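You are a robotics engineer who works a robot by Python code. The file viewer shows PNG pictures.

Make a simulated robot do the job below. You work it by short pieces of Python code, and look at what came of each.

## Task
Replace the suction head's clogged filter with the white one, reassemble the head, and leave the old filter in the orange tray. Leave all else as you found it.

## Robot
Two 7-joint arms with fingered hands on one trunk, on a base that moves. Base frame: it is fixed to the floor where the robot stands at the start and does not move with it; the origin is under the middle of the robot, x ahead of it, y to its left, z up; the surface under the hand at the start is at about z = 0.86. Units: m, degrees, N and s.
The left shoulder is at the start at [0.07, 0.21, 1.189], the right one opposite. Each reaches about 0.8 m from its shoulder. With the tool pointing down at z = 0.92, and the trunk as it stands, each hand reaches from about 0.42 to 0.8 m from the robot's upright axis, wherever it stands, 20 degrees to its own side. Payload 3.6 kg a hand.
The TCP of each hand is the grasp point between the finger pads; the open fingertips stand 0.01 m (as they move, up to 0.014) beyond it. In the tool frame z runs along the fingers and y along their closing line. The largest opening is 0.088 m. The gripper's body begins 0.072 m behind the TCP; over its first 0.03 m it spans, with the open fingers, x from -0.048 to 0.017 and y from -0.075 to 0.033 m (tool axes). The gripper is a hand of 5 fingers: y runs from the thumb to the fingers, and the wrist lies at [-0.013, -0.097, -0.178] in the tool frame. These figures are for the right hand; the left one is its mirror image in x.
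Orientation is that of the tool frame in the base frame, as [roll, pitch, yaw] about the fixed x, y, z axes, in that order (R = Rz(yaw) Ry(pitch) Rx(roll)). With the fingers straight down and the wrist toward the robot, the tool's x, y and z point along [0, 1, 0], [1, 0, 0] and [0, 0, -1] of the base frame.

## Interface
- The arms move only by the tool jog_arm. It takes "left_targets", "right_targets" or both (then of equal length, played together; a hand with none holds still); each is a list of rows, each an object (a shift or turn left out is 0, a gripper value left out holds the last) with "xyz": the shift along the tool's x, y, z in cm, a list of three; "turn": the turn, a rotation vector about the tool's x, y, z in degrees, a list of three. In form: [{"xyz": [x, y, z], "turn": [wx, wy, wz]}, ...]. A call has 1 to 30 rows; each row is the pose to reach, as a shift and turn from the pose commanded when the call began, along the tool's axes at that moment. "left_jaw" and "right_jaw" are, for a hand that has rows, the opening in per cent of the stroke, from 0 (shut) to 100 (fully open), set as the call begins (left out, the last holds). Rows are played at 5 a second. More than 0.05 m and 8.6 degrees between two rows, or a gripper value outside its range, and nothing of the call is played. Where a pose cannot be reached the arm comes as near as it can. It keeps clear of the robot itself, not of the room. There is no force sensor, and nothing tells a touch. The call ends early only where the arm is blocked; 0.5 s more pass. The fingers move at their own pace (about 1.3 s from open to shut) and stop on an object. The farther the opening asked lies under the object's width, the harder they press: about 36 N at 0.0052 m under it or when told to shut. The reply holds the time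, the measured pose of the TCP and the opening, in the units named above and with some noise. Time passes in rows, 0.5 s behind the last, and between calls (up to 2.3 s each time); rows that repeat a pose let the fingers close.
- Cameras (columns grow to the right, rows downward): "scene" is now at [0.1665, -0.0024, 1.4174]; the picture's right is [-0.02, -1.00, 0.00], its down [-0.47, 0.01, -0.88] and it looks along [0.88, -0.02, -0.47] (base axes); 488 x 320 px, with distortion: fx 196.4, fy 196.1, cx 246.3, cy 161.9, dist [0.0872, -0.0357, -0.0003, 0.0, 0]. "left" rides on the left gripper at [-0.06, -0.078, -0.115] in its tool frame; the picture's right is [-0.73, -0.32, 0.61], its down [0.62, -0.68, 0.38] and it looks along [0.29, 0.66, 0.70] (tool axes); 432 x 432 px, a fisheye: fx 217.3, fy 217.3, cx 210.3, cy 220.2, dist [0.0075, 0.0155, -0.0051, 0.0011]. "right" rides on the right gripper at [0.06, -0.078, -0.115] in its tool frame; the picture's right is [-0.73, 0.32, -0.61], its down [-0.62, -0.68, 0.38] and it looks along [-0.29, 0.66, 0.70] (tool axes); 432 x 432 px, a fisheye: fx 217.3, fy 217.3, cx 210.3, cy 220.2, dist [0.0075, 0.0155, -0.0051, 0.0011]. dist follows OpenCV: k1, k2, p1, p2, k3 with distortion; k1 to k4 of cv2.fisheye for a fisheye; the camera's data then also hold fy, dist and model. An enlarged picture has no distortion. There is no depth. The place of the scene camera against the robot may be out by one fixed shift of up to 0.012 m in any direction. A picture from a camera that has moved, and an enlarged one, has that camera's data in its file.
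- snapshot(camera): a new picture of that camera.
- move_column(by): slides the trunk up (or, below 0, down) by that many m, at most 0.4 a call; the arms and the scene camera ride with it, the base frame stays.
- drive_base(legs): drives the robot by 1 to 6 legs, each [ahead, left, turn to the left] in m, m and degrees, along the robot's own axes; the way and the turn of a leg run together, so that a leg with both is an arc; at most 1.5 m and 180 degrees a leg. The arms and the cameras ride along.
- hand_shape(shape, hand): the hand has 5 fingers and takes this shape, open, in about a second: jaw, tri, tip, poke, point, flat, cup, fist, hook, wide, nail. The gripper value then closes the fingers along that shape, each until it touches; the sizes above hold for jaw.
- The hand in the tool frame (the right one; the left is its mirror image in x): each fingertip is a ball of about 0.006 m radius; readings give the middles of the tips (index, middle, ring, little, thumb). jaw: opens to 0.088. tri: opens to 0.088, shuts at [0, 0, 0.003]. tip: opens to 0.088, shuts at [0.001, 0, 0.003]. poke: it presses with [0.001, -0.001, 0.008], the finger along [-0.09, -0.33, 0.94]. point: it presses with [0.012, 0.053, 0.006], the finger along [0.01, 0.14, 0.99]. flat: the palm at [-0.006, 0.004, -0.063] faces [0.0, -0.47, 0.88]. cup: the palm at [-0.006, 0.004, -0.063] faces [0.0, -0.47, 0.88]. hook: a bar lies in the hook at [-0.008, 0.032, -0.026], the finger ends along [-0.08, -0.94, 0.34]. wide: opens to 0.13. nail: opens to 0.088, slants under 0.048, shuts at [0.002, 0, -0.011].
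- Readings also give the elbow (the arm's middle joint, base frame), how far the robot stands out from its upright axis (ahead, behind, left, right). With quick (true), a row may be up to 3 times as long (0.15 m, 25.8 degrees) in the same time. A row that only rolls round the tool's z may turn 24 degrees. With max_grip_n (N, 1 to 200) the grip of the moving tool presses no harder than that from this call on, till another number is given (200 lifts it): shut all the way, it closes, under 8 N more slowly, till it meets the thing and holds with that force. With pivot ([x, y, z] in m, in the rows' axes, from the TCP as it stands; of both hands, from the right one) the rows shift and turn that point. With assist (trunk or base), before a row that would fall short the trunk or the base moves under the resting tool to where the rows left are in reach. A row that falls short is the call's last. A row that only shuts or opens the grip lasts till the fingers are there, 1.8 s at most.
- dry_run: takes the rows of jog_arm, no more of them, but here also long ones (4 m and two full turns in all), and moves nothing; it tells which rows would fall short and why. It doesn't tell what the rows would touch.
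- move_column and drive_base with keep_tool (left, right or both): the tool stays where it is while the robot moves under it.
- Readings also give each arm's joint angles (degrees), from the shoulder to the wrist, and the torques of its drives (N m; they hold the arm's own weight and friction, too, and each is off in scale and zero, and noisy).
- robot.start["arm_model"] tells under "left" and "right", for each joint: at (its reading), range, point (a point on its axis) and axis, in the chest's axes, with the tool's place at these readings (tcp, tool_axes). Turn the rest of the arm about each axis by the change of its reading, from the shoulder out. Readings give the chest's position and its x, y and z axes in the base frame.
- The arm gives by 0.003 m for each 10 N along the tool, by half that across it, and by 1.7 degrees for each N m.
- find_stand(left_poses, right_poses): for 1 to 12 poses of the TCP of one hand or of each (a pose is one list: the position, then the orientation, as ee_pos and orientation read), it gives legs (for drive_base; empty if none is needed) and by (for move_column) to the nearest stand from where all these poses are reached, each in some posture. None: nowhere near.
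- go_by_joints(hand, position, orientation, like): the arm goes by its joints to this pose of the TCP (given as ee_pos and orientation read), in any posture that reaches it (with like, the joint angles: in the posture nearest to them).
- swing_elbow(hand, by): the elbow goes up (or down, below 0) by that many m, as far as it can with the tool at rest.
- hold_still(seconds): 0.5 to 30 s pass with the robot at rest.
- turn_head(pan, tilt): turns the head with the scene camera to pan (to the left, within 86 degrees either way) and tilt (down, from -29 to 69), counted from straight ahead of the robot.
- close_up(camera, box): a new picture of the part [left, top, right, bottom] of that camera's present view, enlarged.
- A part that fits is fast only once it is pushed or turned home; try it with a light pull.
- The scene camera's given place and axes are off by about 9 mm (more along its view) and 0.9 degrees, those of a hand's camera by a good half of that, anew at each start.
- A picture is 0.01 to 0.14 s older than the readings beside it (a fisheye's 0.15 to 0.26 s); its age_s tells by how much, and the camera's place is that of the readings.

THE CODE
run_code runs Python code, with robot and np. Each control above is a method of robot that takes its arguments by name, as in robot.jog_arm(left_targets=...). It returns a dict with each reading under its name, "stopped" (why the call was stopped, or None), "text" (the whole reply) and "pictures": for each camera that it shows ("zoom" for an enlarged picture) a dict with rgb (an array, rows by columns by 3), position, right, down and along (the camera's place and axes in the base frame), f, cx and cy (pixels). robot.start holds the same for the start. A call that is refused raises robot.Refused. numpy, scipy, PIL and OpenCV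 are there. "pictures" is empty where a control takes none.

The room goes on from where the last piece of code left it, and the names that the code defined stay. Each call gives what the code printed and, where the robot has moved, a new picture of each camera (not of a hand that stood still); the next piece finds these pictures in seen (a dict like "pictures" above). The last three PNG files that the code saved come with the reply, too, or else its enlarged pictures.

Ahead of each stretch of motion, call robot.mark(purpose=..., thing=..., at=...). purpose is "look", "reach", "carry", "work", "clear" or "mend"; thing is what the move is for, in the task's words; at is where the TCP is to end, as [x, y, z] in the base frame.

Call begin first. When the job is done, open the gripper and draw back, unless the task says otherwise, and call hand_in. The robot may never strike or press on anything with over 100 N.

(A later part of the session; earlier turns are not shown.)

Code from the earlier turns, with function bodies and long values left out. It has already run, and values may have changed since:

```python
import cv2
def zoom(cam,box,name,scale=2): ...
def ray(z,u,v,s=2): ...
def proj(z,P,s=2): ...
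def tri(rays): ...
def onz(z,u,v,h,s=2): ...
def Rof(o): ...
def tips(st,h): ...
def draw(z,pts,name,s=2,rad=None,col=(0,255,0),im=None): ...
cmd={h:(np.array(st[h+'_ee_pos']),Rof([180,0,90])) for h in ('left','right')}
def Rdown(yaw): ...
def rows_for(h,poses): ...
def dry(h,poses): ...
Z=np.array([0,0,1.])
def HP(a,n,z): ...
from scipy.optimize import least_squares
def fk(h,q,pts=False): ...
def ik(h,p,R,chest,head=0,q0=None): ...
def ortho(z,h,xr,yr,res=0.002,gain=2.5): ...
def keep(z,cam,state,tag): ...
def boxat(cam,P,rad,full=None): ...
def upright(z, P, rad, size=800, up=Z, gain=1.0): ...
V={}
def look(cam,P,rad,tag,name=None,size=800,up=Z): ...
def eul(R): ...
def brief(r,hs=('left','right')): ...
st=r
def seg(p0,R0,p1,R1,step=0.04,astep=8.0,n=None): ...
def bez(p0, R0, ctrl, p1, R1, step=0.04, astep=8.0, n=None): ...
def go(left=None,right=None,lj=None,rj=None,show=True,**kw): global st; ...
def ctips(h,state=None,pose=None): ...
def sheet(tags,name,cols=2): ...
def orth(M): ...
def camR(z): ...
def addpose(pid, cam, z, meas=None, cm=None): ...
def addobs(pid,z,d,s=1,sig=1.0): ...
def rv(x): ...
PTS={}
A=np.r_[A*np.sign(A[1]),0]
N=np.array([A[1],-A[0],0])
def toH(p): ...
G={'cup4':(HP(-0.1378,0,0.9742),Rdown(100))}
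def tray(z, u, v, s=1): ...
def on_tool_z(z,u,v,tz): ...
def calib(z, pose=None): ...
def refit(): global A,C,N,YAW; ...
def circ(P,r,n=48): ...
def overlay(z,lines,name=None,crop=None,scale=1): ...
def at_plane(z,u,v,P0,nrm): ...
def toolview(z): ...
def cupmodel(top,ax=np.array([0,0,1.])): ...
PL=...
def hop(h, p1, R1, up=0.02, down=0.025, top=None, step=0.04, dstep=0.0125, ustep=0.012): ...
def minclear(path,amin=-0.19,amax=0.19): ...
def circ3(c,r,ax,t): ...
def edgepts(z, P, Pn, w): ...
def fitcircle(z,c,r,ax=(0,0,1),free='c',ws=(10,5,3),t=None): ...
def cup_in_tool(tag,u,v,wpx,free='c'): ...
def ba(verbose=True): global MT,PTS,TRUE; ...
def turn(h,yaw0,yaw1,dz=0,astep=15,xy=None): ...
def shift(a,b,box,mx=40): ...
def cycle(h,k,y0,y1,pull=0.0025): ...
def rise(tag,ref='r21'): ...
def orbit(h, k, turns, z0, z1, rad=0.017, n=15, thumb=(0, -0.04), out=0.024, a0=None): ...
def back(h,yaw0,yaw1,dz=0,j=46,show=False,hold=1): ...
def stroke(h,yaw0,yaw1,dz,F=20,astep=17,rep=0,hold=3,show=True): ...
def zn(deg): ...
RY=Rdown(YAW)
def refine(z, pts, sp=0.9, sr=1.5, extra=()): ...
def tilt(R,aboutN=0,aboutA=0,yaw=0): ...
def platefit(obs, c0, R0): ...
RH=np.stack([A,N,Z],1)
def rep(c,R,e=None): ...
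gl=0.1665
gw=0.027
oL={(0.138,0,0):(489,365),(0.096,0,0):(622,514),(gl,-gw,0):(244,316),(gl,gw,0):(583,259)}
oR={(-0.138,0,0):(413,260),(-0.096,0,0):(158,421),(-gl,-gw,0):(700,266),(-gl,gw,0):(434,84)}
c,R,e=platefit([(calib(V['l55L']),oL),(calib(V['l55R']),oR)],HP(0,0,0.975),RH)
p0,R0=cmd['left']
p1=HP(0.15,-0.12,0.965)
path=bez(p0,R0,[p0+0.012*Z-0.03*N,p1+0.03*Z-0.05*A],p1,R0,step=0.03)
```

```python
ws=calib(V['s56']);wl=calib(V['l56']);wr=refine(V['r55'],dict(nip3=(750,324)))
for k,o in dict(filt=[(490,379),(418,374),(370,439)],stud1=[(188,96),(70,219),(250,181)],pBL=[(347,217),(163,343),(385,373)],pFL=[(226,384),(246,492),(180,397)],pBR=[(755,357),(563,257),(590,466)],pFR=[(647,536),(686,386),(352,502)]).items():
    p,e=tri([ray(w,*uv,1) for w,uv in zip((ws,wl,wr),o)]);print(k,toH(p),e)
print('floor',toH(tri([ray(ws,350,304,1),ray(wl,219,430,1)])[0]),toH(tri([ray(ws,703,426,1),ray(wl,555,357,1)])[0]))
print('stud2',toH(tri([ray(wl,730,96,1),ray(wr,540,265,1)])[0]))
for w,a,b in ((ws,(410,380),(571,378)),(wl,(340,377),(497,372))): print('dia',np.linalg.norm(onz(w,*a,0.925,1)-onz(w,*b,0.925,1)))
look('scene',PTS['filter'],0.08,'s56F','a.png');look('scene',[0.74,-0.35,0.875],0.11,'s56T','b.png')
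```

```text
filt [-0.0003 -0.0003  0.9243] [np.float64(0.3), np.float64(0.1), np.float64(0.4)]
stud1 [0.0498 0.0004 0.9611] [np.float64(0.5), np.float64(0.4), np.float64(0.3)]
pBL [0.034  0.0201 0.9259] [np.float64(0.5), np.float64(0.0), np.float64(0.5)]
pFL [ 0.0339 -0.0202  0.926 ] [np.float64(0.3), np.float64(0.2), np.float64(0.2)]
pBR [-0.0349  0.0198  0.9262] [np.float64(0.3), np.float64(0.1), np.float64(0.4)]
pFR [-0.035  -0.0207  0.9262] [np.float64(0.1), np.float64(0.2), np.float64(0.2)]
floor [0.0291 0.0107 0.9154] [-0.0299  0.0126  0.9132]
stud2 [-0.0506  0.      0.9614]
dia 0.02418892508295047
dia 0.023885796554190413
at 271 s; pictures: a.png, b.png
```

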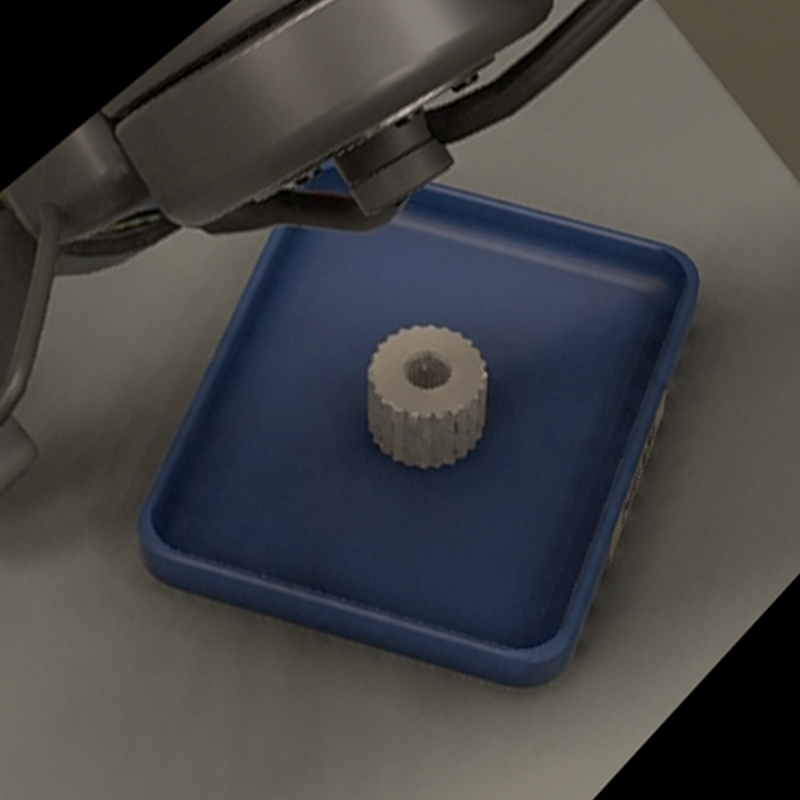

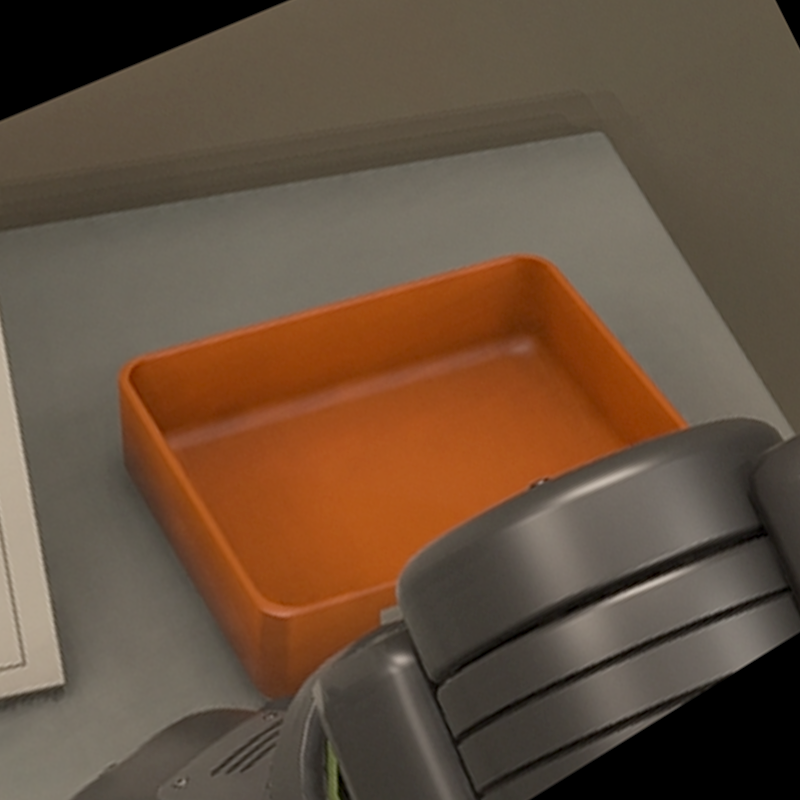

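```python
wsF=calib(V['s56F']);wrF=calib(V['r56F'])
NEWF,e=tri([ray(wsF,428,370,1),ray(wrF,318,497,1)]);print('new filter',NEWF,e,PTS['filter'])
print('dia',np.linalg.norm(onz(wrF,163,510,NEWF[2],1)-onz(wrF,473,493,NEWF[2],1)))
hd=(wrF['position']-NEWF)*[1,1,0];hd/=np.linalg.norm(hd);print('bottom',at_plane(wrF,330,766,NEWF+0.012*hd,hd))
wt=calib(V['s56T']);print('tray corner',onz(wt,275,700,0.86,1),onz(wt,125,465,0.86,1))
hh=at_plane(wt,272,610,onz(wt,275,700,0.86,1),np.array([0.83,-0.55,0]))[2];print('rim',hh)
TRAY=[onz(wt,u,v,hh,1) for u,v in ((262,618),(115,362),(540,250))];print(np.array(TRAY),(TRAY[0]+TRAY[2])/2)
chest=np.array(st['chest position'])*0+[0.105,0.049,1.194];print(st['chest position'],st['right_joint angles'])
qa=np.array(st['right_joint angles'])
qF=np.array([95,15,-115,80,85,-30,10.])
for nm,p,y in (('pocket',HP(0,0,0.923),156),('hover',HP(0,0,1.0),156),('tray',np.array([0.715,-0.335,0.88]),100),('tray',np.array([0.715,-0.335,0.88]),80),('new',NEWF,120),('new',NEWF,100),('cup3',PL['cup3'][0],100),('cup4',PL['cup4'][0],100),('G4',G['cup4'][0],100)):
    q,e,mg=ik('right',p,Rdown(y),chest,0,qF);print(nm,y,np.round(q),round(e,1),round(mg))
qH,e,mg=ik('right',HP(-0.01,0,1.02),Rdown(156),chest,0,qF)
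for p,y in ((PL['cup3'][0]+0.06*Z,100),(HP(-0.2,-0.01,1.0),130)):
    qs,e,mg=ik('right',p,Rdown(y),chest,0,qa);print('from',np.round(qs),'to',np.round(qH))
    for s in np.linspace(0,1,9):
        pp,R,P=fk('right',qs+(qH-qs)*s,True);print('  ',round(s,2),np.round(toH(pp+chest),3),np.round(R[:,2],2))
```

```text
new filter [ 0.4965 -0.2408  0.8825] [np.float64(0.1), np.float64(0.1)] [ 0.4973 -0.2421  0.8806]
dia 0.02360642878802855
bottom [ 0.495  -0.2289  0.8652]
tray corner [ 0.6789 -0.2472  0.86  ] [ 0.7763 -0.2684  0.86  ]
rim 0.8911388493161824
[[ 0.6783 -0.2435  0.8911]
 [ 0.7822 -0.2711  0.8911]
 [ 0.7504 -0.3942  0.8911]] [ 0.7143 -0.3188  0.8911]
[0.1037, 0.0494, 1.1863] [87.0, 61.1, -112.6, 122.8, -143.5, 53.2, -106.2]
pocket 156 [  93.   14. -115.   68.  119.  -34.  -25.] 0.0 32
hover 156 [  98.   17. -108.   72.  115.  -43.  -20.] 0.0 38
tray 100 [  92.   57. -120.   74.   92.  -26.   10.] 0.0 27
tray 80 [  94.   55. -123.   80.   64.  -34.   56.] 0.0 24
new 120 [  99.   87. -128.  128.   54.  -32.   26.] 0.0 16
new 100 [  95.   85. -126.  134.   32.  -45.   64.] 0.0 10
cup3 100 [  95.   58. -124.  122.   34.  -49.   80.] 0.0 22
cup4 100 [  96.   61. -124.  111.   43.  -40.   67.] 0.0 23
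G4 100 [ 110.   34. -123.  109.   59.  -51.   81.] 0.0 24
from [  89.   64. -105.  126. -134.   58. -113.] to [ 100.   19. -106.   74.  114.  -45.  -19.]
   0.0 [-0.262 -0.024  0.94 ] [-0.  0. -1.]
   0.12 [-0.189 -0.081  0.951] [-0.31  0.51 -0.8 ]
   0.25 [-0.114 -0.099  1.01 ] [-0.32  0.89 -0.32]
   0.38 [-0.055 -0.062  1.079] [0.01 0.99 0.17]
   0.5 [-0.022  0.011  1.12 ] [0.52 0.77 0.37]
   0.62 [-0.016  0.081  1.115] [0.91 0.37 0.17]
   0.75 [-0.023  0.11   1.074] [ 0.95  0.02 -0.31]
   0.88 [-0.024  0.08   1.03 ] [ 0.59 -0.11 -0.8 ]
   1.0 [-0.01  0.    1.02] [ 0.  0. -1.]
from [ 102.   55. -108.  113. -101.   45. -157.] to [ 100.   19. -106.   74.  114.  -45.  -19.]
   0.0 [-0.2  -0.01  1.  ] [-0.  0. -1.]
   0.12 [-0.127 -0.054  1.038] [-0.3   0.53 -0.79]
   0.25 [-0.065 -0.054  1.103] [-0.31  0.91 -0.28]
   0.38 [-0.025 -0.009  1.16 ] [0.02 0.97 0.23]
   0.5 [-0.01   0.059  1.179] [0.53 0.72 0.45]
   0.62 [-0.013  0.113  1.152] [0.92 0.32 0.24]
   0.75 [-0.022  0.124  1.095] [ 0.96 -0.01 -0.28]
   0.88 [-0.022  0.082  1.04 ] [ 0.6  -0.12 -0.79]
   1.0 [-0.01  0.    1.02] [ 0.  0. -1.]
at 271 s; pictures: none, as the robot has not moved
```

```python
def ik_fix(h,p,R,chest,q0,j,val):
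    pl=p-chest;idx=[i for i in range(7) if i!=j]
    def f(x):
        q=np.zeros(7);q[idx]=x;q[j]=val;pp,RR=fk(h,q)
        return np.r_[(pp-pl)*1000,np.degrees(cv2.Rodrigues(RR@R.T)[0].ravel())*3]
    s=least_squares(f,np.array(q0)[idx]);q=np.zeros(7);q[idx]=s.x;q[j]=val;return q,np.linalg.norm(s.fun)
chest=np.array([0.104,0.049,1.188])
for y,lean in ((150,0),(156,0),(156,10),(156,-10)):
    R=tilt(Rdown(y),aboutA=lean)
    q=np.array([93,14,-115,68,-61,34,-205.]);print('yaw',y,'lean',lean)
    for j3 in (-115,-100,-85,-70,-55,-40):
        q,e=ik_fix('right',HP(0,0,0.923),R,chest,q,2,j3);print('  ',np.round(q),round(e,1))
print(dry('right',[(PL['cup3'][0]+0.1*Z,Rdown(100)),(HP(0,0,1.0),Rdown(140)),(HP(0,0,1.0),Rdown(145)),(HP(0,0,1.0),Rdown(150)),(HP(0,0,0.923),Rdown(150))]))
```

```text
yaw 150 lean 0
   [  94.   15. -115.   72.  -71.   32. -191.] 0.0
   [  86.   17. -100.   72.  -85.   41. -188.] 0.0
   [  77.   18.  -85.   72.  -97.   50. -188.] 0.0
   [  68.   16.  -70.   72. -108.   59. -191.] 0.0
   [  60.   12.  -55.   72. -119.   68. -195.] 0.0
   [  53.    5.  -40.   72. -131.   76. -201.] 0.0
yaw 156 lean 0
   [  94.   14. -115.   68.  -61.   34. -205.] 0.0
   [  86.   16. -100.   68.  -78.   43. -200.] 0.0
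   [  77.   17.  -85.   68.  -91.   51. -199.] 0.0
   [  69.   15.  -70.   68. -102.   60. -200.] 0.0
   [  61.   11.  -55.   68. -114.   68. -203.] 0.0
   [  54.    5.  -40.   68. -126.   77. -208.] 0.0
yaw 156 lean 10
   [  92.   11. -115.   58.  -43.   43. -217.] 0.0
   [  85.   13. -100.   58.  -61.   49. -211.] 0.0
   [  78.   14.  -85.   58.  -76.   56. -207.] 0.0
   [  70.   12.  -70.   58.  -90.   63. -206.] 0.0
   [  64.    9.  -55.   58. -103.   71. -207.] 0.0
   [  58.    3.  -40.   58. -116.   78. -210.] 0.0
yaw 156 lean -10
   [  95.   16. -115.   77.  -86.   30. -186.] 0.0
   [  86.   19. -100.   77.  -97.   40. -187.] 0.0
   [  76.   19.  -85.   77. -107.   49. -190.] 0.0
   [  66.   17.  -70.   77. -116.   58. -194.] 0.0
   [  58.   12.  -55.   77. -126.   67. -200.] 0.0
   [  50.    5.  -40.   77. -137.   75. -208.] 0.0
right hand would fall short: row 4, 5 (row 4: joint 7 at its end (1 is at the shoulder); short by 0.0 m and 7.0 degrees; another posture of the arm reaches the last pose; with assist the robot looks for a place from which the rows are in reach)
right fingertips at the last pose, as now bent (base frame): [[0.703, 0.106, 0.92], [0.715, 0.1, 0.92], [0.711, 0.065, 0.969], [0.719, 0.059, 0.975], [0.683, 0.057, 0.92]]
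at 271 s; pictures: scene
```

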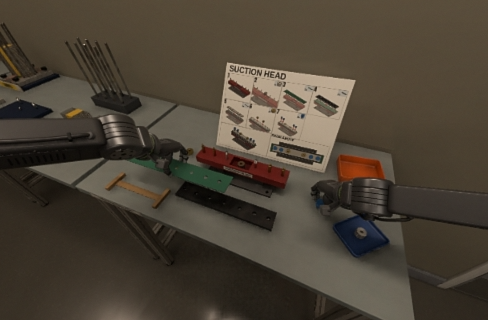

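```python
YF=138
p0,R0=cmd['right'];a=p0+0.045*Z
hv=HP(0,0,0.948);RF=Rdown(YF)
robot.mark(purpose='reach',thing='old filter',at=HP(0,0,0.923).tolist())
r=go(right=seg(p0,R0,a,R0,n=3),show=False)
r=robot.hand_shape(shape='tip',hand='right');st=r
b=HP(0,0,0.975)
path=bez(a,R0,[a+0.11*Z,b+0.06*Z],b,RF,step=0.04)+[(b-0.014*Z,RF),(hv+0.004*Z,RF),(hv,RF),(hv,RF),(hv,RF)]
print(np.round([toH(p) for p,R in path],3));d=dry('right',path).split('\n')[0];print(d);assert d.startswith('every')
r=go(right=path,rj=35)
look('right',HP(0,0,0.935),0.055,'r57','a.png');look('left',HP(0,0,0.945),0.06,'l57','b.png');look('scene',HP(0,0,0.945),0.06,'s57','c.png')
```

```text
[[-0.259 -0.024  0.943]
 [-0.248 -0.023  0.965]
 [-0.226 -0.021  0.985]
 [-0.196 -0.018  0.999]
 [-0.162 -0.015  1.009]
 [-0.126 -0.012  1.014]
 [-0.09  -0.008  1.015]
 [-0.057 -0.005  1.012]
 [-0.028 -0.003  1.004]
 [-0.007 -0.001  0.991]
 [ 0.     0.     0.975]
 [ 0.     0.     0.961]
 [ 0.     0.     0.952]
 [ 0.     0.     0.948]
 [ 0.     0.     0.948]
 [ 0.     0.     0.948]]
every row is in reach
t 276.1 stopped None
right pos [0.6964, 0.0813, 0.9468] err mm [-1.   1.1 -1.2] ori [179.8, 0.0, 137.9] rot err [ 0.1 -0.1 -0.1] w 0.0276
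   q [89.8, 18.8, -101.6, 79.1, -98.9, 42.5, -162.1] tau [15.99, -0.29, 5.89, -1.03, 0.1, -0.5, -0.06]
   tips [[-0.0001, 0.0222, 0.0035], [-0.0075, -0.0033, -0.039], [-0.0209, -0.0056, -0.0461], [-0.0314, -0.0062, -0.0521], [-0.0004, -0.0214, 0.0033]]
at 276 s; pictures: scene, right, a.png, b.png, c.png
```

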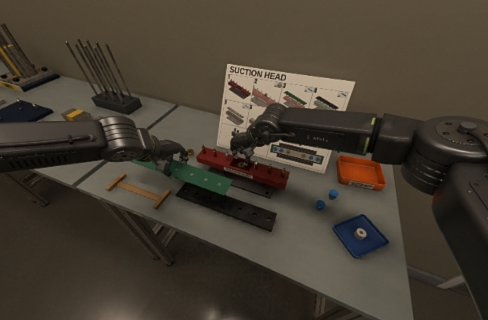

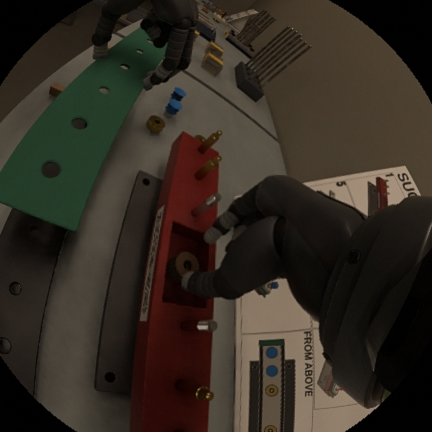

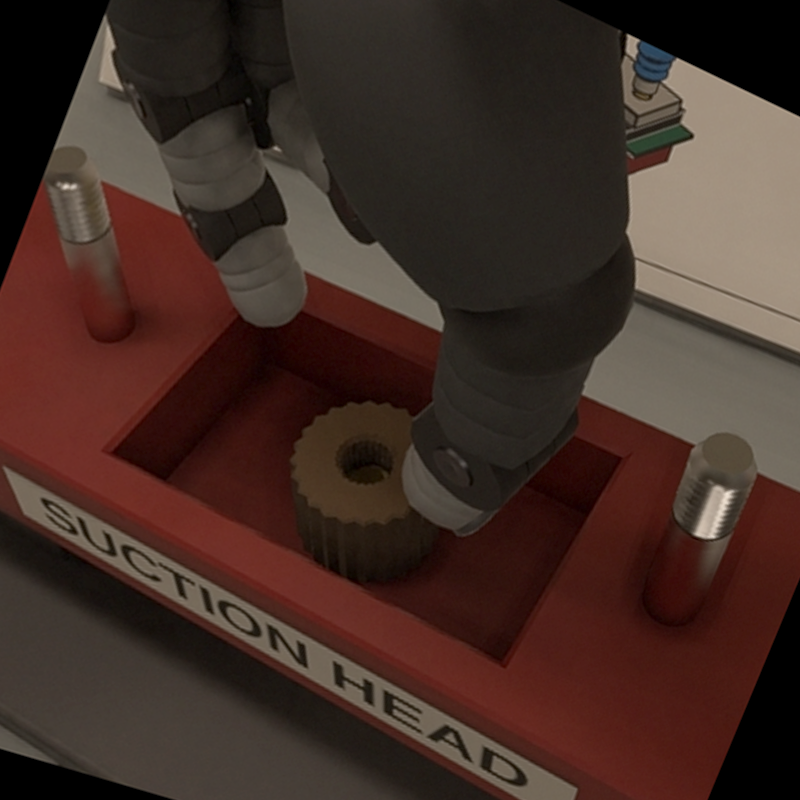

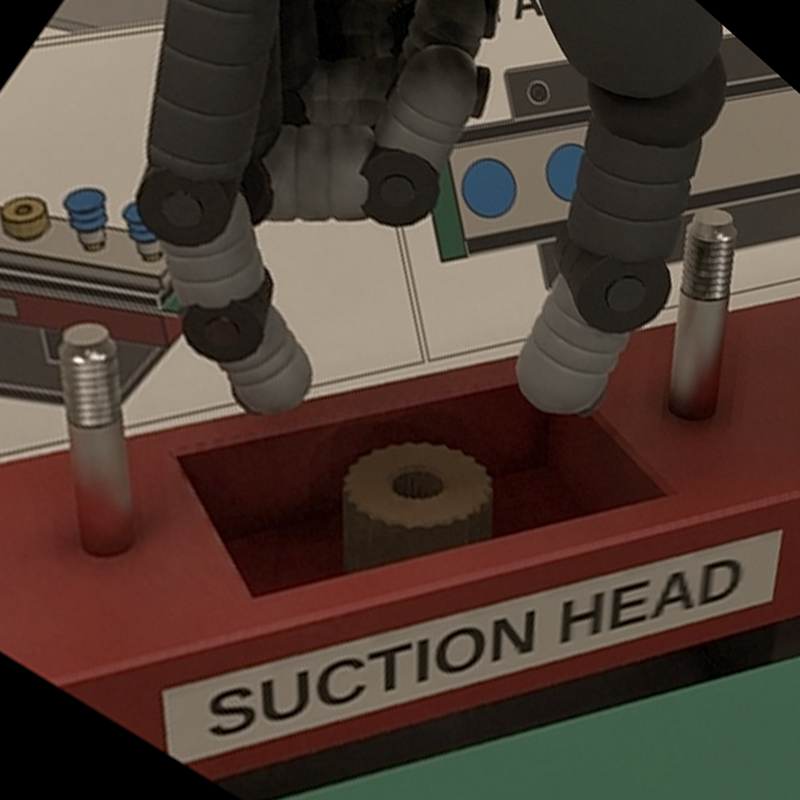

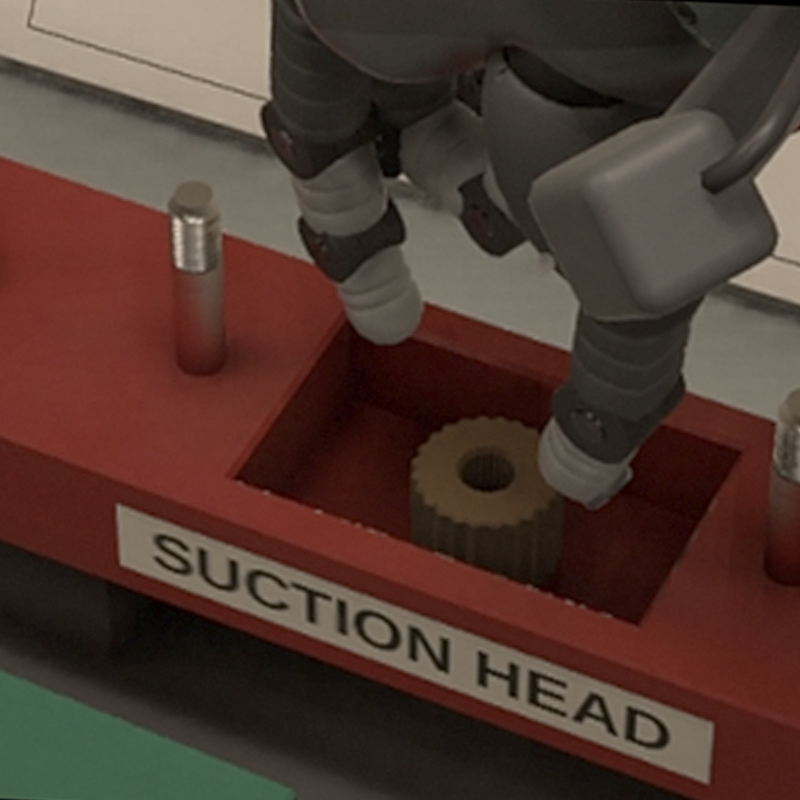

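```python
W=[refine(V['r57'],{tuple(HP(0.05,0,0.9612)):(69,160),tuple(HP(-0.05,0,0.9612)):(727,455),tuple(HP(0,0,0.9243)):(365,461)}),
   refine(V['l57'],{tuple(HP(0.05,0,0.9612)):(86,334),tuple(HP(-0.05,0,0.9612)):(714,217),tuple(HP(0,0,0.9243)):(418,485)}),
   refine(V['s57'],{tuple(HP(0.05,0,0.9612)):(194,195),tuple(HP(0,0,0.9243)):(487,471)},sp=1.5,sr=3)]
print([np.round(w['corr'],1) for w in W])
T=[]
for o in ([(268,290),(272,376),(385,308)],[(443,487),(558,375),(578,462)]):
    p,e=tri([ray(w,*uv,1) for w,uv in zip(W,o)]);T.append(p);print(toH(p),e)
mid=(T[0]+T[1])/2;print('mid',toH(mid),'cmd',toH(cmd['right'][0]))
print('own camera',on_tool_z(V['r57'],365,461,0.948-0.9243))
```

```text
[array([ 0.3, -0.1,  1.5, -0.2, -1. ,  0.4]), array([ 0.6, -0. , -0.8,  0. , -0.2,  0.2]), array([ 0. ,  0.1, -0. , -1.6, -0.5,  1.5])]
[0.0211 0.0067 0.9444] [np.float64(0.1), np.float64(0.3), np.float64(0.3)]
[-0.0189 -0.0104  0.9449] [np.float64(0.5), np.float64(0.6), np.float64(0.4)]
mid [ 0.0011 -0.0018  0.9447] cmd [0.    0.    0.948]
own camera [-0.0007 -0.001   0.0237]
at 276 s; pictures: none, as the robot has not moved
```

```python
G['filter']=(HP(-0.0012,0.0012,0.9226),RF)
p1=G['filter'][0]
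r=go(right=[(p1+d*Z,RF) for d in (0.016,0.008,0.003,0)],show=False)
robot.mark(purpose='work',thing='old filter',at=(p1+0.025*Z).tolist())
r=go(right=[cmd['right']],rj=0,max_grip_n=14)
look('right',HP(0,0,0.92),0.035,'r58','a.png')
r=go(right=[(p1+d*Z,RF) for d in (0.002,0.004,0.007,0.007,0.007)])
look('right',HP(0,0,0.925),0.035,'r59','b.png');look('left',HP(0,0,0.93),0.04,'l59','c.png')
```

```text
t 279.3 stopped None
right pos [0.6959, 0.0802, 0.9222] err mm [-2.2  1.6 -0.4] ori [179.8, 0.0, 137.9] rot err [ 0.1 -0.1 -0.1] w 0.0176
   q [87.4, 18.5, -102.6, 78.1, -100.9, 40.3, -161.8] tau [16.54, -0.47, 5.62, -0.41, 0.04, -0.45, -0.05]
   tips [[0.0006, 0.0149, 0.0027], [-0.0077, -0.0032, -0.0452], [-0.0213, -0.0059, -0.051], [-0.0302, -0.0062, -0.056], [0.0007, -0.0142, 0.0032]]
t 280.5 stopped None
right pos [0.6961, 0.0792, 0.9303] err mm [-2.   0.6  0.7] ori [179.8, 0.0, 137.9] rot err [ 0.1 -0.1 -0.1] w 0.0181
   q [88.0, 18.8, -102.3, 78.5, -100.4, 40.9, -162.0] tau [16.36, -0.12, 6.13, -0.49, 0.03, -0.41, -0.05]
   tips [[0.0024, 0.0162, 0.0028], [-0.0072, -0.0021, -0.0491], [-0.0212, -0.0051, -0.0549], [-0.0314, -0.0047, -0.059], [0.0005, -0.0142, 0.0022]]
at 281 s; pictures: scene, right, a.png, b.png, c.png
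```

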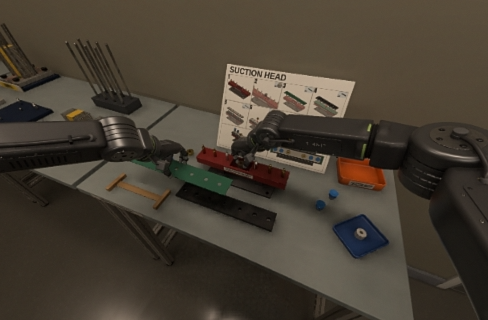

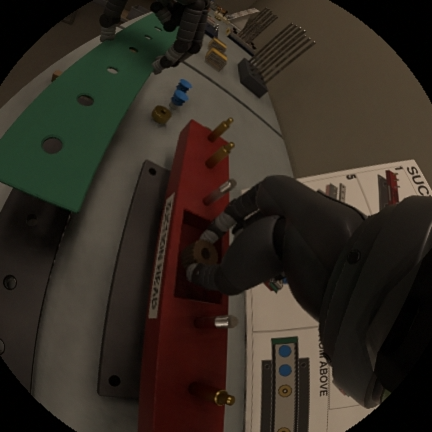

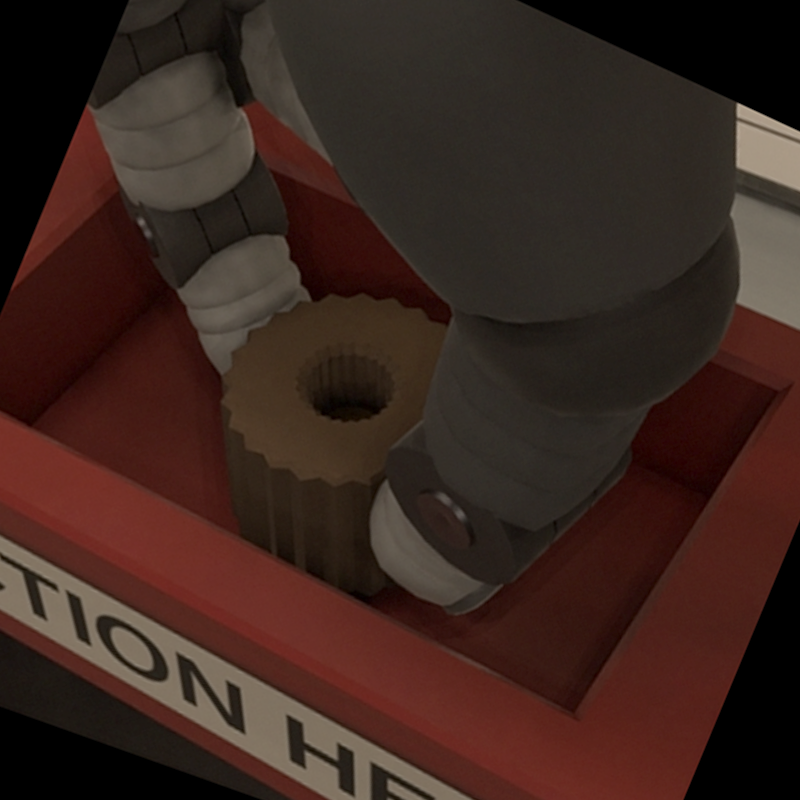

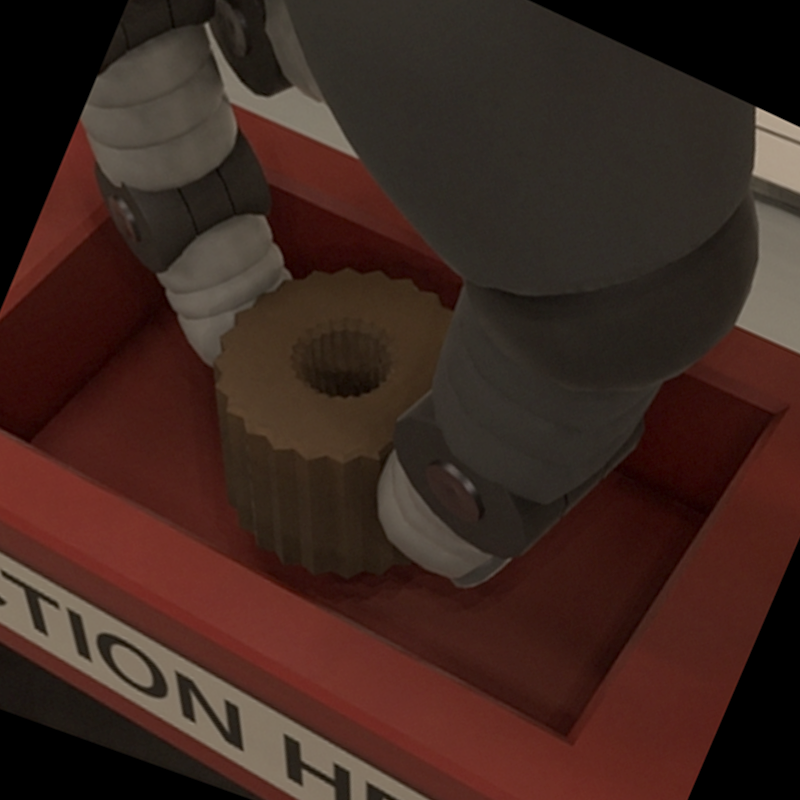

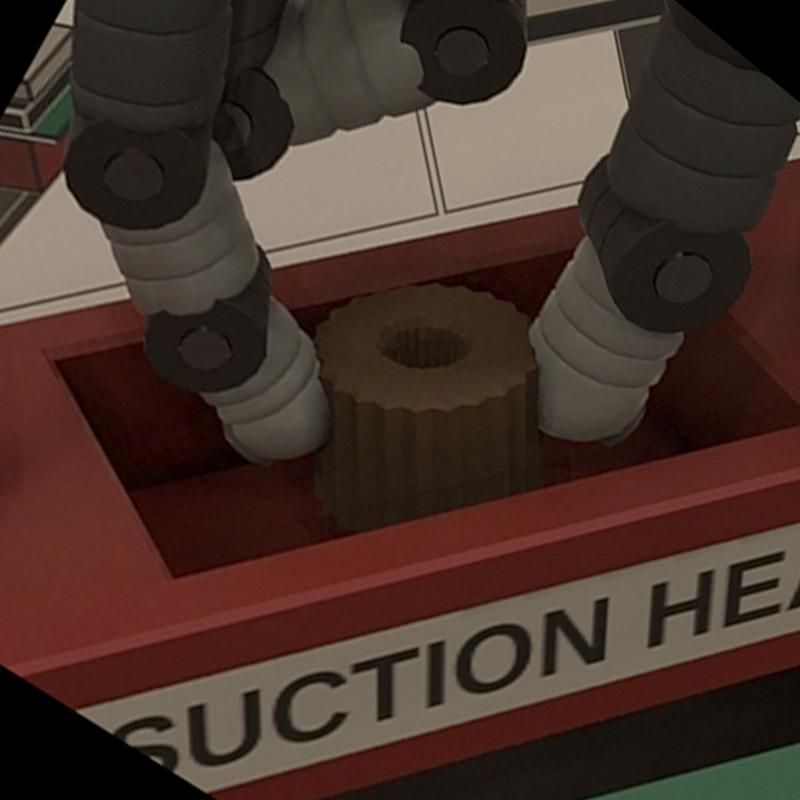

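```python
print(on_tool_z(V['r58'],346,381,-0.0017),on_tool_z(V['r59'],341,356,-0.0017))
p0,R0=cmd['right'];a=HP(-0.0012,0.0012,0.985)
p1=np.array([0.712,-0.322,0.8795]);R1=Rdown(108);b=p1+0.04*Z
path=[(p0+d*Z,R0) for d in (0.006,0.016,0.034)]+[(a,R0)]+bez(a,R0,[a+0.04*Z,HP(-0.33,-0.02,1.03),b+0.07*Z],b,R1,step=0.045)+[(p1+d*Z,R1) for d in (0.022,0.009,0.003,0)]
print(len(path),np.round([toH(p) for p,R in path],3));d=dry('right',path).split('\n')[0];print(d);assert d.startswith('every')
robot.mark(purpose='carry',thing='old filter',at=p1.tolist())
r=go(right=path,max_grip_n=9)
look('right',p1-0.004*Z,0.05,'r60','a.png');look('left',HP(0,0,0.918),0.04,'l60','b.png');look('scene',HP(0,0,0.918),0.04,'s60','c.png')
```

```text
[-0.0005  0.0013 -0.0017] [ 0.0004  0.0019 -0.0017]
22 [[-0.001  0.001  0.936]
 [-0.001  0.001  0.946]
 [-0.001  0.001  0.964]
 [-0.001  0.001  0.985]
 [-0.015  0.001  0.998]
 [-0.04   0.001  1.005]
 [-0.071  0.003  1.01 ]
 [-0.106  0.007  1.013]
 [-0.144  0.013  1.014]
 [-0.183  0.023  1.013]
 [-0.222  0.036  1.011]
 [-0.26   0.053  1.006]
 [-0.294  0.072  0.999]
 [-0.323  0.095  0.988]
 [-0.346  0.119  0.975]
 [-0.36   0.14   0.958]
 [-0.368  0.156  0.939]
 [-0.369  0.161  0.92 ]
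 [-0.369  0.161  0.902]
 [-0.369  0.161  0.888]
 [-0.369  0.161  0.882]
 [-0.369  0.161  0.88 ]]
right hand would fall short: row 15, 16, 17, 18, 19, 20, 21, 22 (row 15: joint 7 at its end (1 is at the shoulder); short by 0.027 m and 1.0 degrees; another posture of the arm reaches the last pose; with assist the robot looks for a place from which the rows are in reach)
Traceback (most recent call last):
  File "code85", line 6, in <module>
    print(len(path),np.round([toH(p) for p,R in path],3));d=dry('right',path).split('\n')[0];print(d);assert d.startswith('every')
                                                                                                             ~~~~~~~~~~~~^^^^^^^^^
AssertionError
at 281 s; pictures: scene
```

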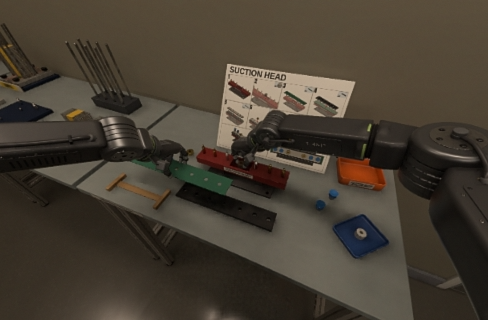

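```python
R1=Rdown(85)
path=[(p0+d*Z,R0) for d in (0.006,0.016,0.034)]+[(a,R0)]+bez(a,R0,[a+0.04*Z,HP(-0.33,-0.02,1.03),b+0.07*Z],b,R1,step=0.045)+[(p1+d*Z,R1) for d in (0.022,0.009,0.003,0)]
d=dry('right',path).split('\n')[0];print(d);assert d.startswith('every')
robot.mark(purpose='carry',thing='old filter',at=p1.tolist())
r=go(right=path,max_grip_n=9)
look('right',p1-0.004*Z,0.05,'r60','a.png');look('left',HP(0,0,0.918),0.04,'l60','b.png');look('scene',HP(0,0,0.918),0.04,'s60','c.png')
```

```text
every row is in reach
t 286.0 stopped None
right pos [0.7107, -0.3221, 0.8791] err mm [-1.3 -0.1 -0.4] ori [-180.0, 0.2, 85.1] rot err [-0.2  0.   0.1] w 0.0186
   q [86.5, 58.8, -109.4, 82.7, -117.7, 37.6, -132.7] tau [11.83, -0.38, 4.97, -0.37, -0.01, -0.26, -0.07]
   tips [[-0.0011, 0.0152, 0.0034], [-0.0062, -0.0023, -0.0502], [-0.0206, -0.004, -0.0555], [-0.0314, -0.0047, -0.059], [-0.001, -0.0142, 0.0017]]
at 286 s; pictures: scene, right, a.png, b.png, c.png
```

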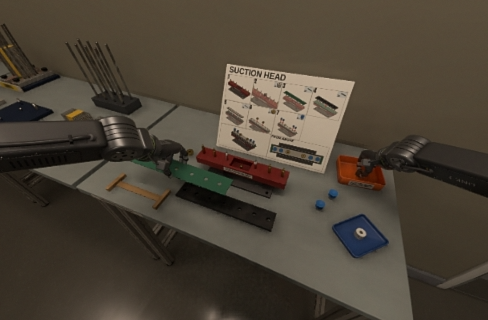

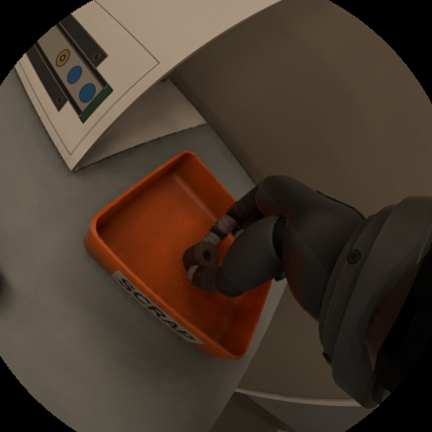

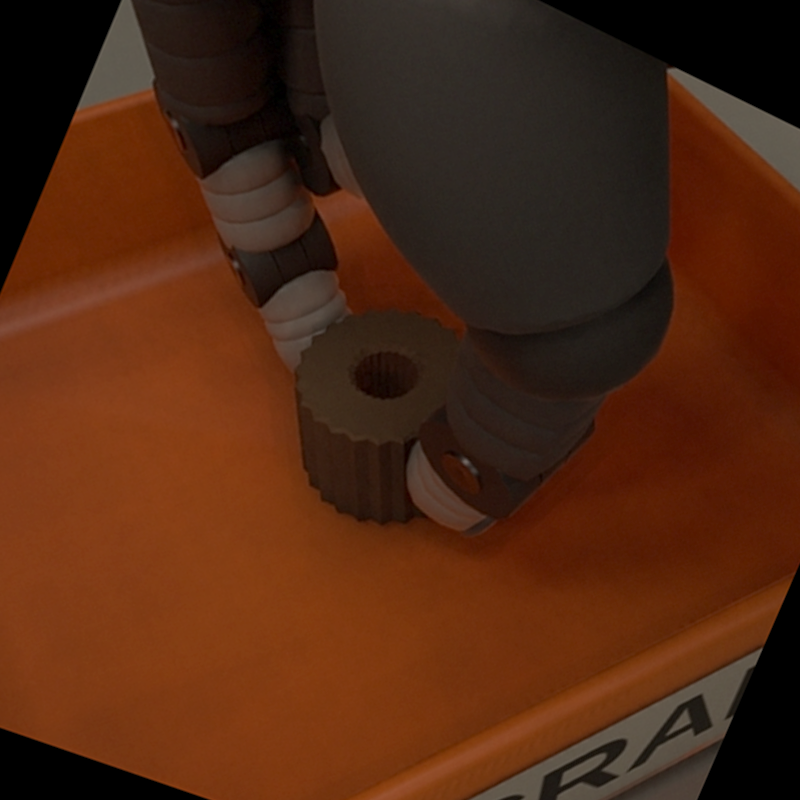

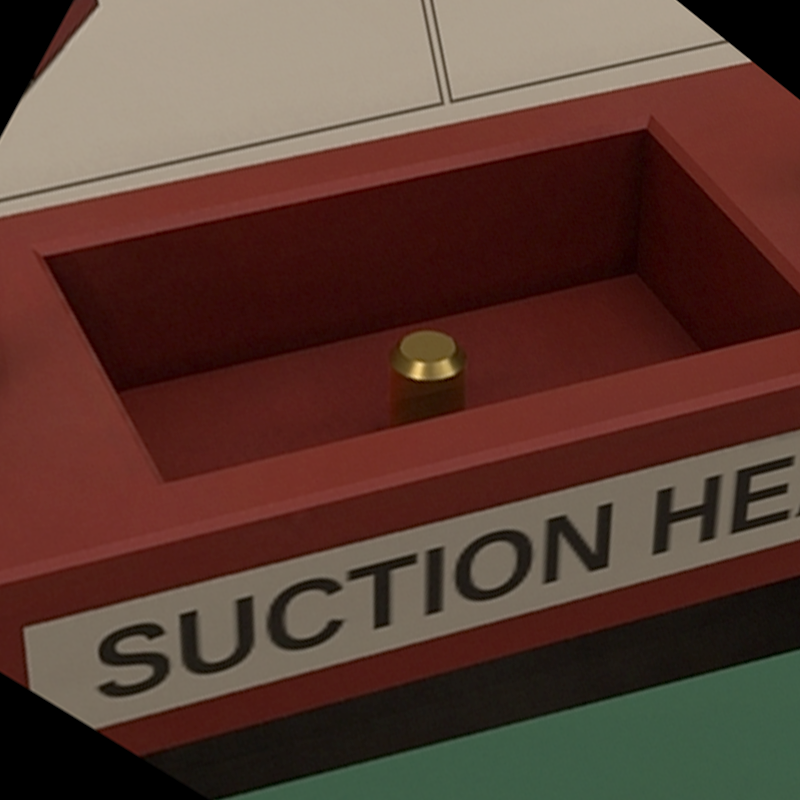

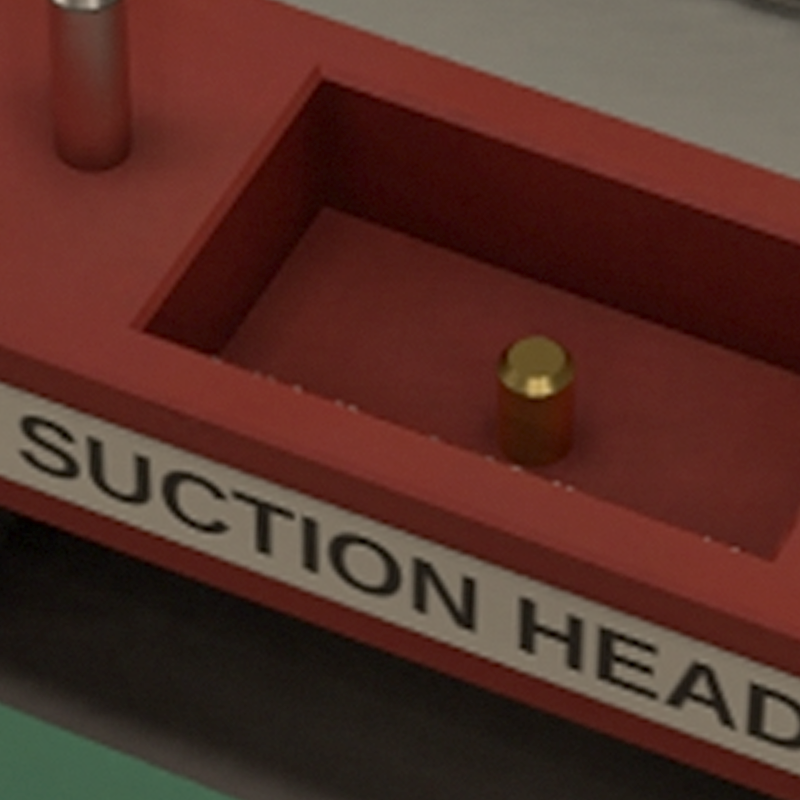

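```python
PIN,e=tri([ray(calib(V['l60']),428,346,1),ray(calib(V['s60']),536,356,1)]);print(toH(PIN),e)
robot.mark(purpose='clear',thing='old filter',at=(cmd['right'][0]+0.04*Z).tolist())
r=go(right=[cmd['right']],rj=42,show=False)
look('right',cmd['right'][0]-0.004*Z,0.05,'r61','a.png')
p0,R0=cmd['right'];a=p0+0.035*Z
R1=Rdown(112);hv=np.array([0.4968,-0.2412,0.897]);b=hv+0.015*Z
path=seg(p0,R0,a,R0,n=2)+bez(a,R0,[a+0.05*Z,b+0.05*Z],b,R1,step=0.045)+[(hv+d*Z,R1) for d in (0.005,0,0,0)]
print(np.round([p for p,R in path],3));d=dry('right',path+[(hv-0.018*Z,R1)]).split('\n')[0];print(d);assert d.startswith('every')
robot.mark(purpose='reach',thing='white filter',at=[0.4968,-0.2412,0.8795])
r=go(right=path)
look('right',NEWF,0.035,'r62','b.png');look('scene',NEWF+0.005*Z,0.04,'s62','c.png')
```

```text
[-0.0003 -0.0006  0.9191] [np.float64(0.1), np.float64(0.1)]
[[ 0.712 -0.322  0.897]
 [ 0.712 -0.322  0.914]
 [ 0.701 -0.318  0.932]
 [ 0.675 -0.308  0.943]
 [ 0.641 -0.295  0.949]
 [ 0.604 -0.281  0.951]
 [ 0.567 -0.268  0.948]
 [ 0.533 -0.255  0.941]
 [ 0.507 -0.245  0.929]
 [ 0.497 -0.241  0.912]
 [ 0.497 -0.241  0.902]
 [ 0.497 -0.241  0.897]
 [ 0.497 -0.241  0.897]
 [ 0.497 -0.241  0.897]]
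every row is in reach
t 290.9 stopped None
right pos [0.4943, -0.2405, 0.8971] err mm [-2.5  0.7  0.1] ori [-180.0, -0.1, 112.0] rot err [0.1 0.  0. ] w 0.0364
   q [84.4, 89.4, -110.6, 132.9, -132.1, 39.1, -141.2] tau [5.09, 1.17, 4.44, 0.75, -0.02, -0.37, -0.09]
   tips [[0.0001, 0.0235, 0.004], [-0.0068, -0.0027, -0.0397], [-0.0209, -0.005, -0.0461], [-0.0298, -0.0074, -0.0511], [0.0004, -0.0251, 0.0017]]
at 291 s; pictures: scene, right, a.png, b.png, c.png
```

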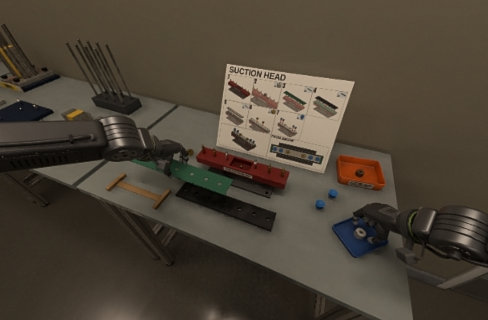

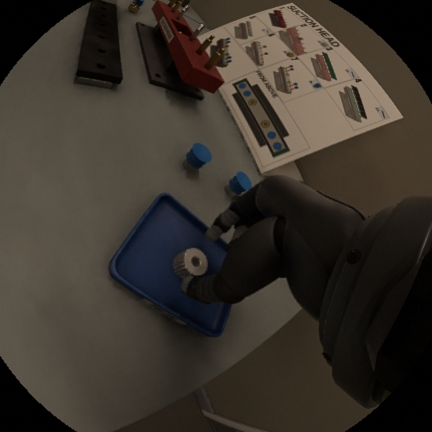

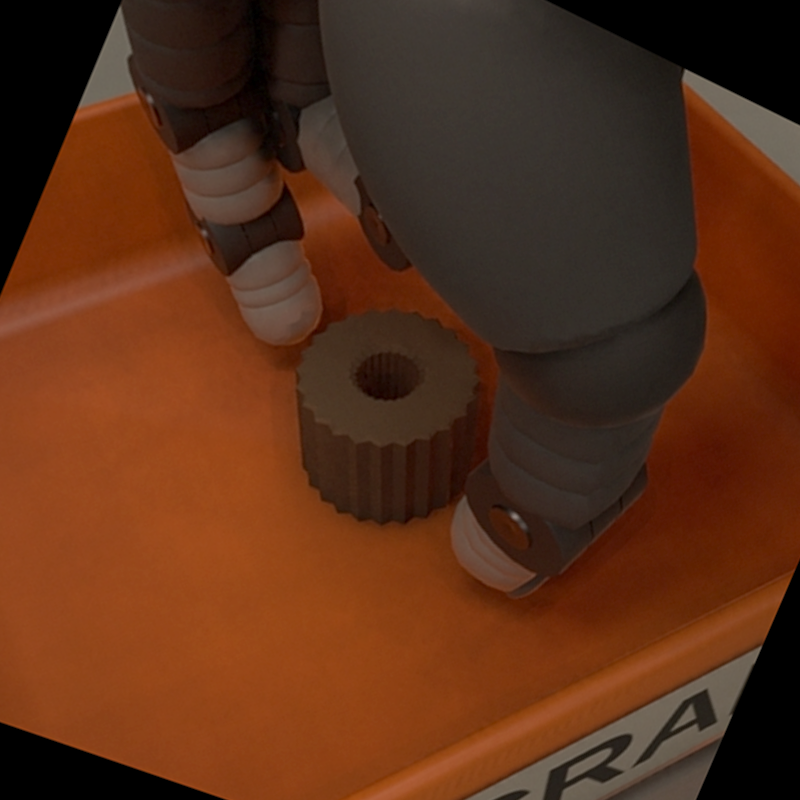

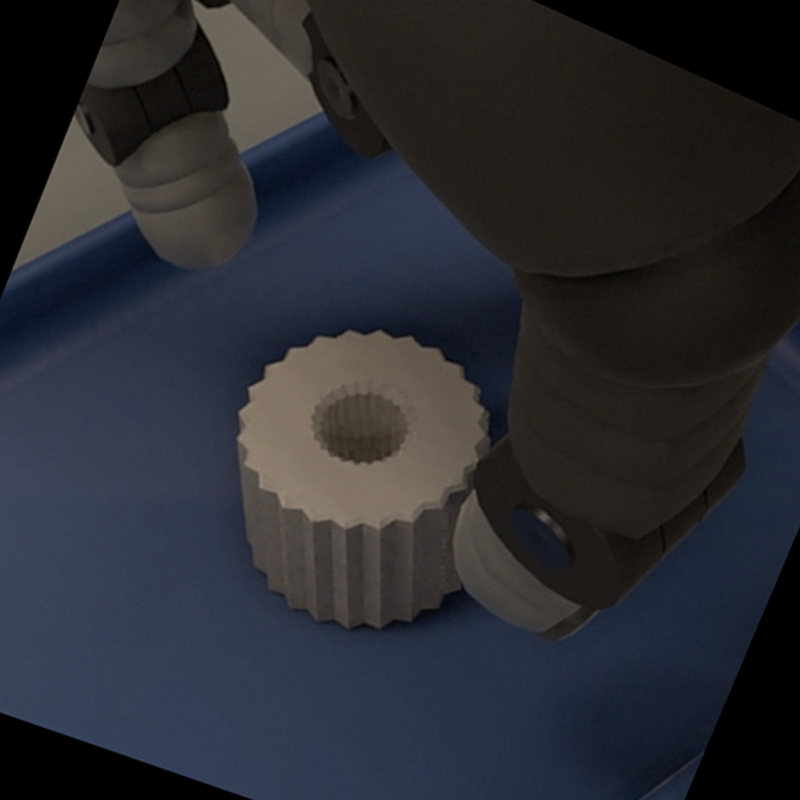

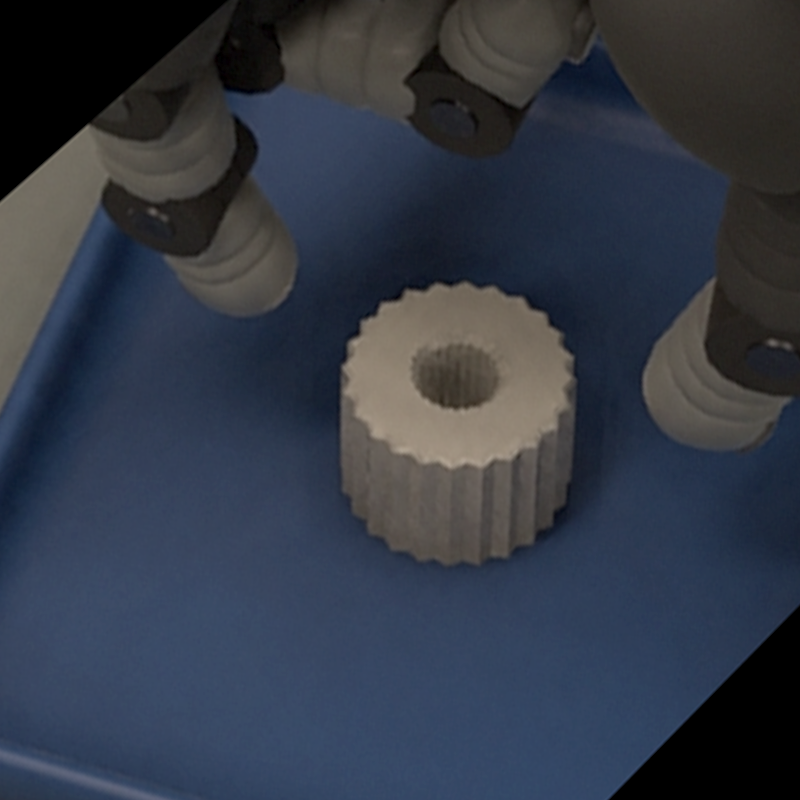

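```python
def gearfit(z,c,r=0.012,ax=(0,0,1),free='c',nt=24,dr=0.0009):
    t=np.linspace(0,2*np.pi,nt*8,endpoint=False)+np.pi/nt/8
    best=None
    for ph in np.arange(4)/4*2*np.pi/nt:
        x=np.r_[np.array(c)*1000,r*1000,0,0,ph*10];idx={'c':[0,1,2,6],'xyr':[0,1,3,6],'ct':[0,1,2,4,5,6]}[free]
        def mod(x,tt):
            saw=np.abs(((tt*nt/(2*np.pi))%1)*2-1)
            P=circ3([0,0,0],1,np.array(ax,float)+np.array([x[4],x[5],0])/100,tt+x[6]/10)
            return x[:3]/1000+P*(x[3]/1000-dr*(1-saw))[:,None]
        for w in (8,4,2.5):
            e,nr,g=edgepts(z,mod(x,t),mod(x,t+0.002),w);ok=g>0.4
            def f(y):
                xx=x.copy();xx[idx]=y;return (((proj(z,mod(xx,t),1)-e)*nr).sum(1))[ok]
            s=least_squares(f,x[idx],loss='cauchy',f_scale=0.7);x[idx]=s.x
        sc=np.sum(np.abs(s.fun)<0.8)/len(t)
        if best is None or sc>best[0]: best=(sc,x.copy(),mod(x,np.linspace(0,2*np.pi,nt*2+1)))
    sc,x,L=best;return x[:3]/1000,x[3]/1000,x[4:6]/100,sc,L
print('radius',gearfit(W[0],HP(0,0,0.9243),free='xyr')[:4],gearfit(W[1],HP(0,0,0.9243),free='xyr')[:4],gearfit(W[2],HP(0,0,0.9243),free='xyr')[:4])
z=toolview(V['r62']);o,d=ray(z,364,426,1);g=gearfit(z,o+d*z['f']*0.024/254);print(g[:4]);overlay(z,[g[4]],'a.png',(200,290,540,660),2)
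Tt=ctips('right')
w=refine(V['s62'],{tuple(Tt[0]):(240,262),tuple(Tt[4]):(707,388)},sp=3,sr=2);print(w['corr'])
p,e=tri([ray(w,459,374,1),ray(calib(V['r62'],cmd['right']),364,426,1)]);print(cmd['right'][1].T@(p-cmd['right'][0]),e)
```

```text
radius (array([0.697 , 0.0802, 0.9243]), np.float64(0.01195506657758802), array([0., 0.]), np.float64(0.7447916666666666)) (array([0.697 , 0.0807, 0.9243]), np.float64(0.012053110210692596), array([0., 0.]), np.float64(0.8177083333333334)) (array([0.6971, 0.0803, 0.9243]), np.float64(0.011978116703329765), array([0., 0.]), np.float64(0.6458333333333334))
(array([-0.0028,  0.0015,  0.0158]), np.float64(0.012), array([0., 0.]), np.float64(0.8802083333333334))
[ 2.8048 -2.6747 -1.6335 -0.6278  0.2691  0.733 ]
[-0.0027  0.0013  0.0156] [np.float64(0.1), np.float64(0.1)]
at 291 s; pictures: a.png
```

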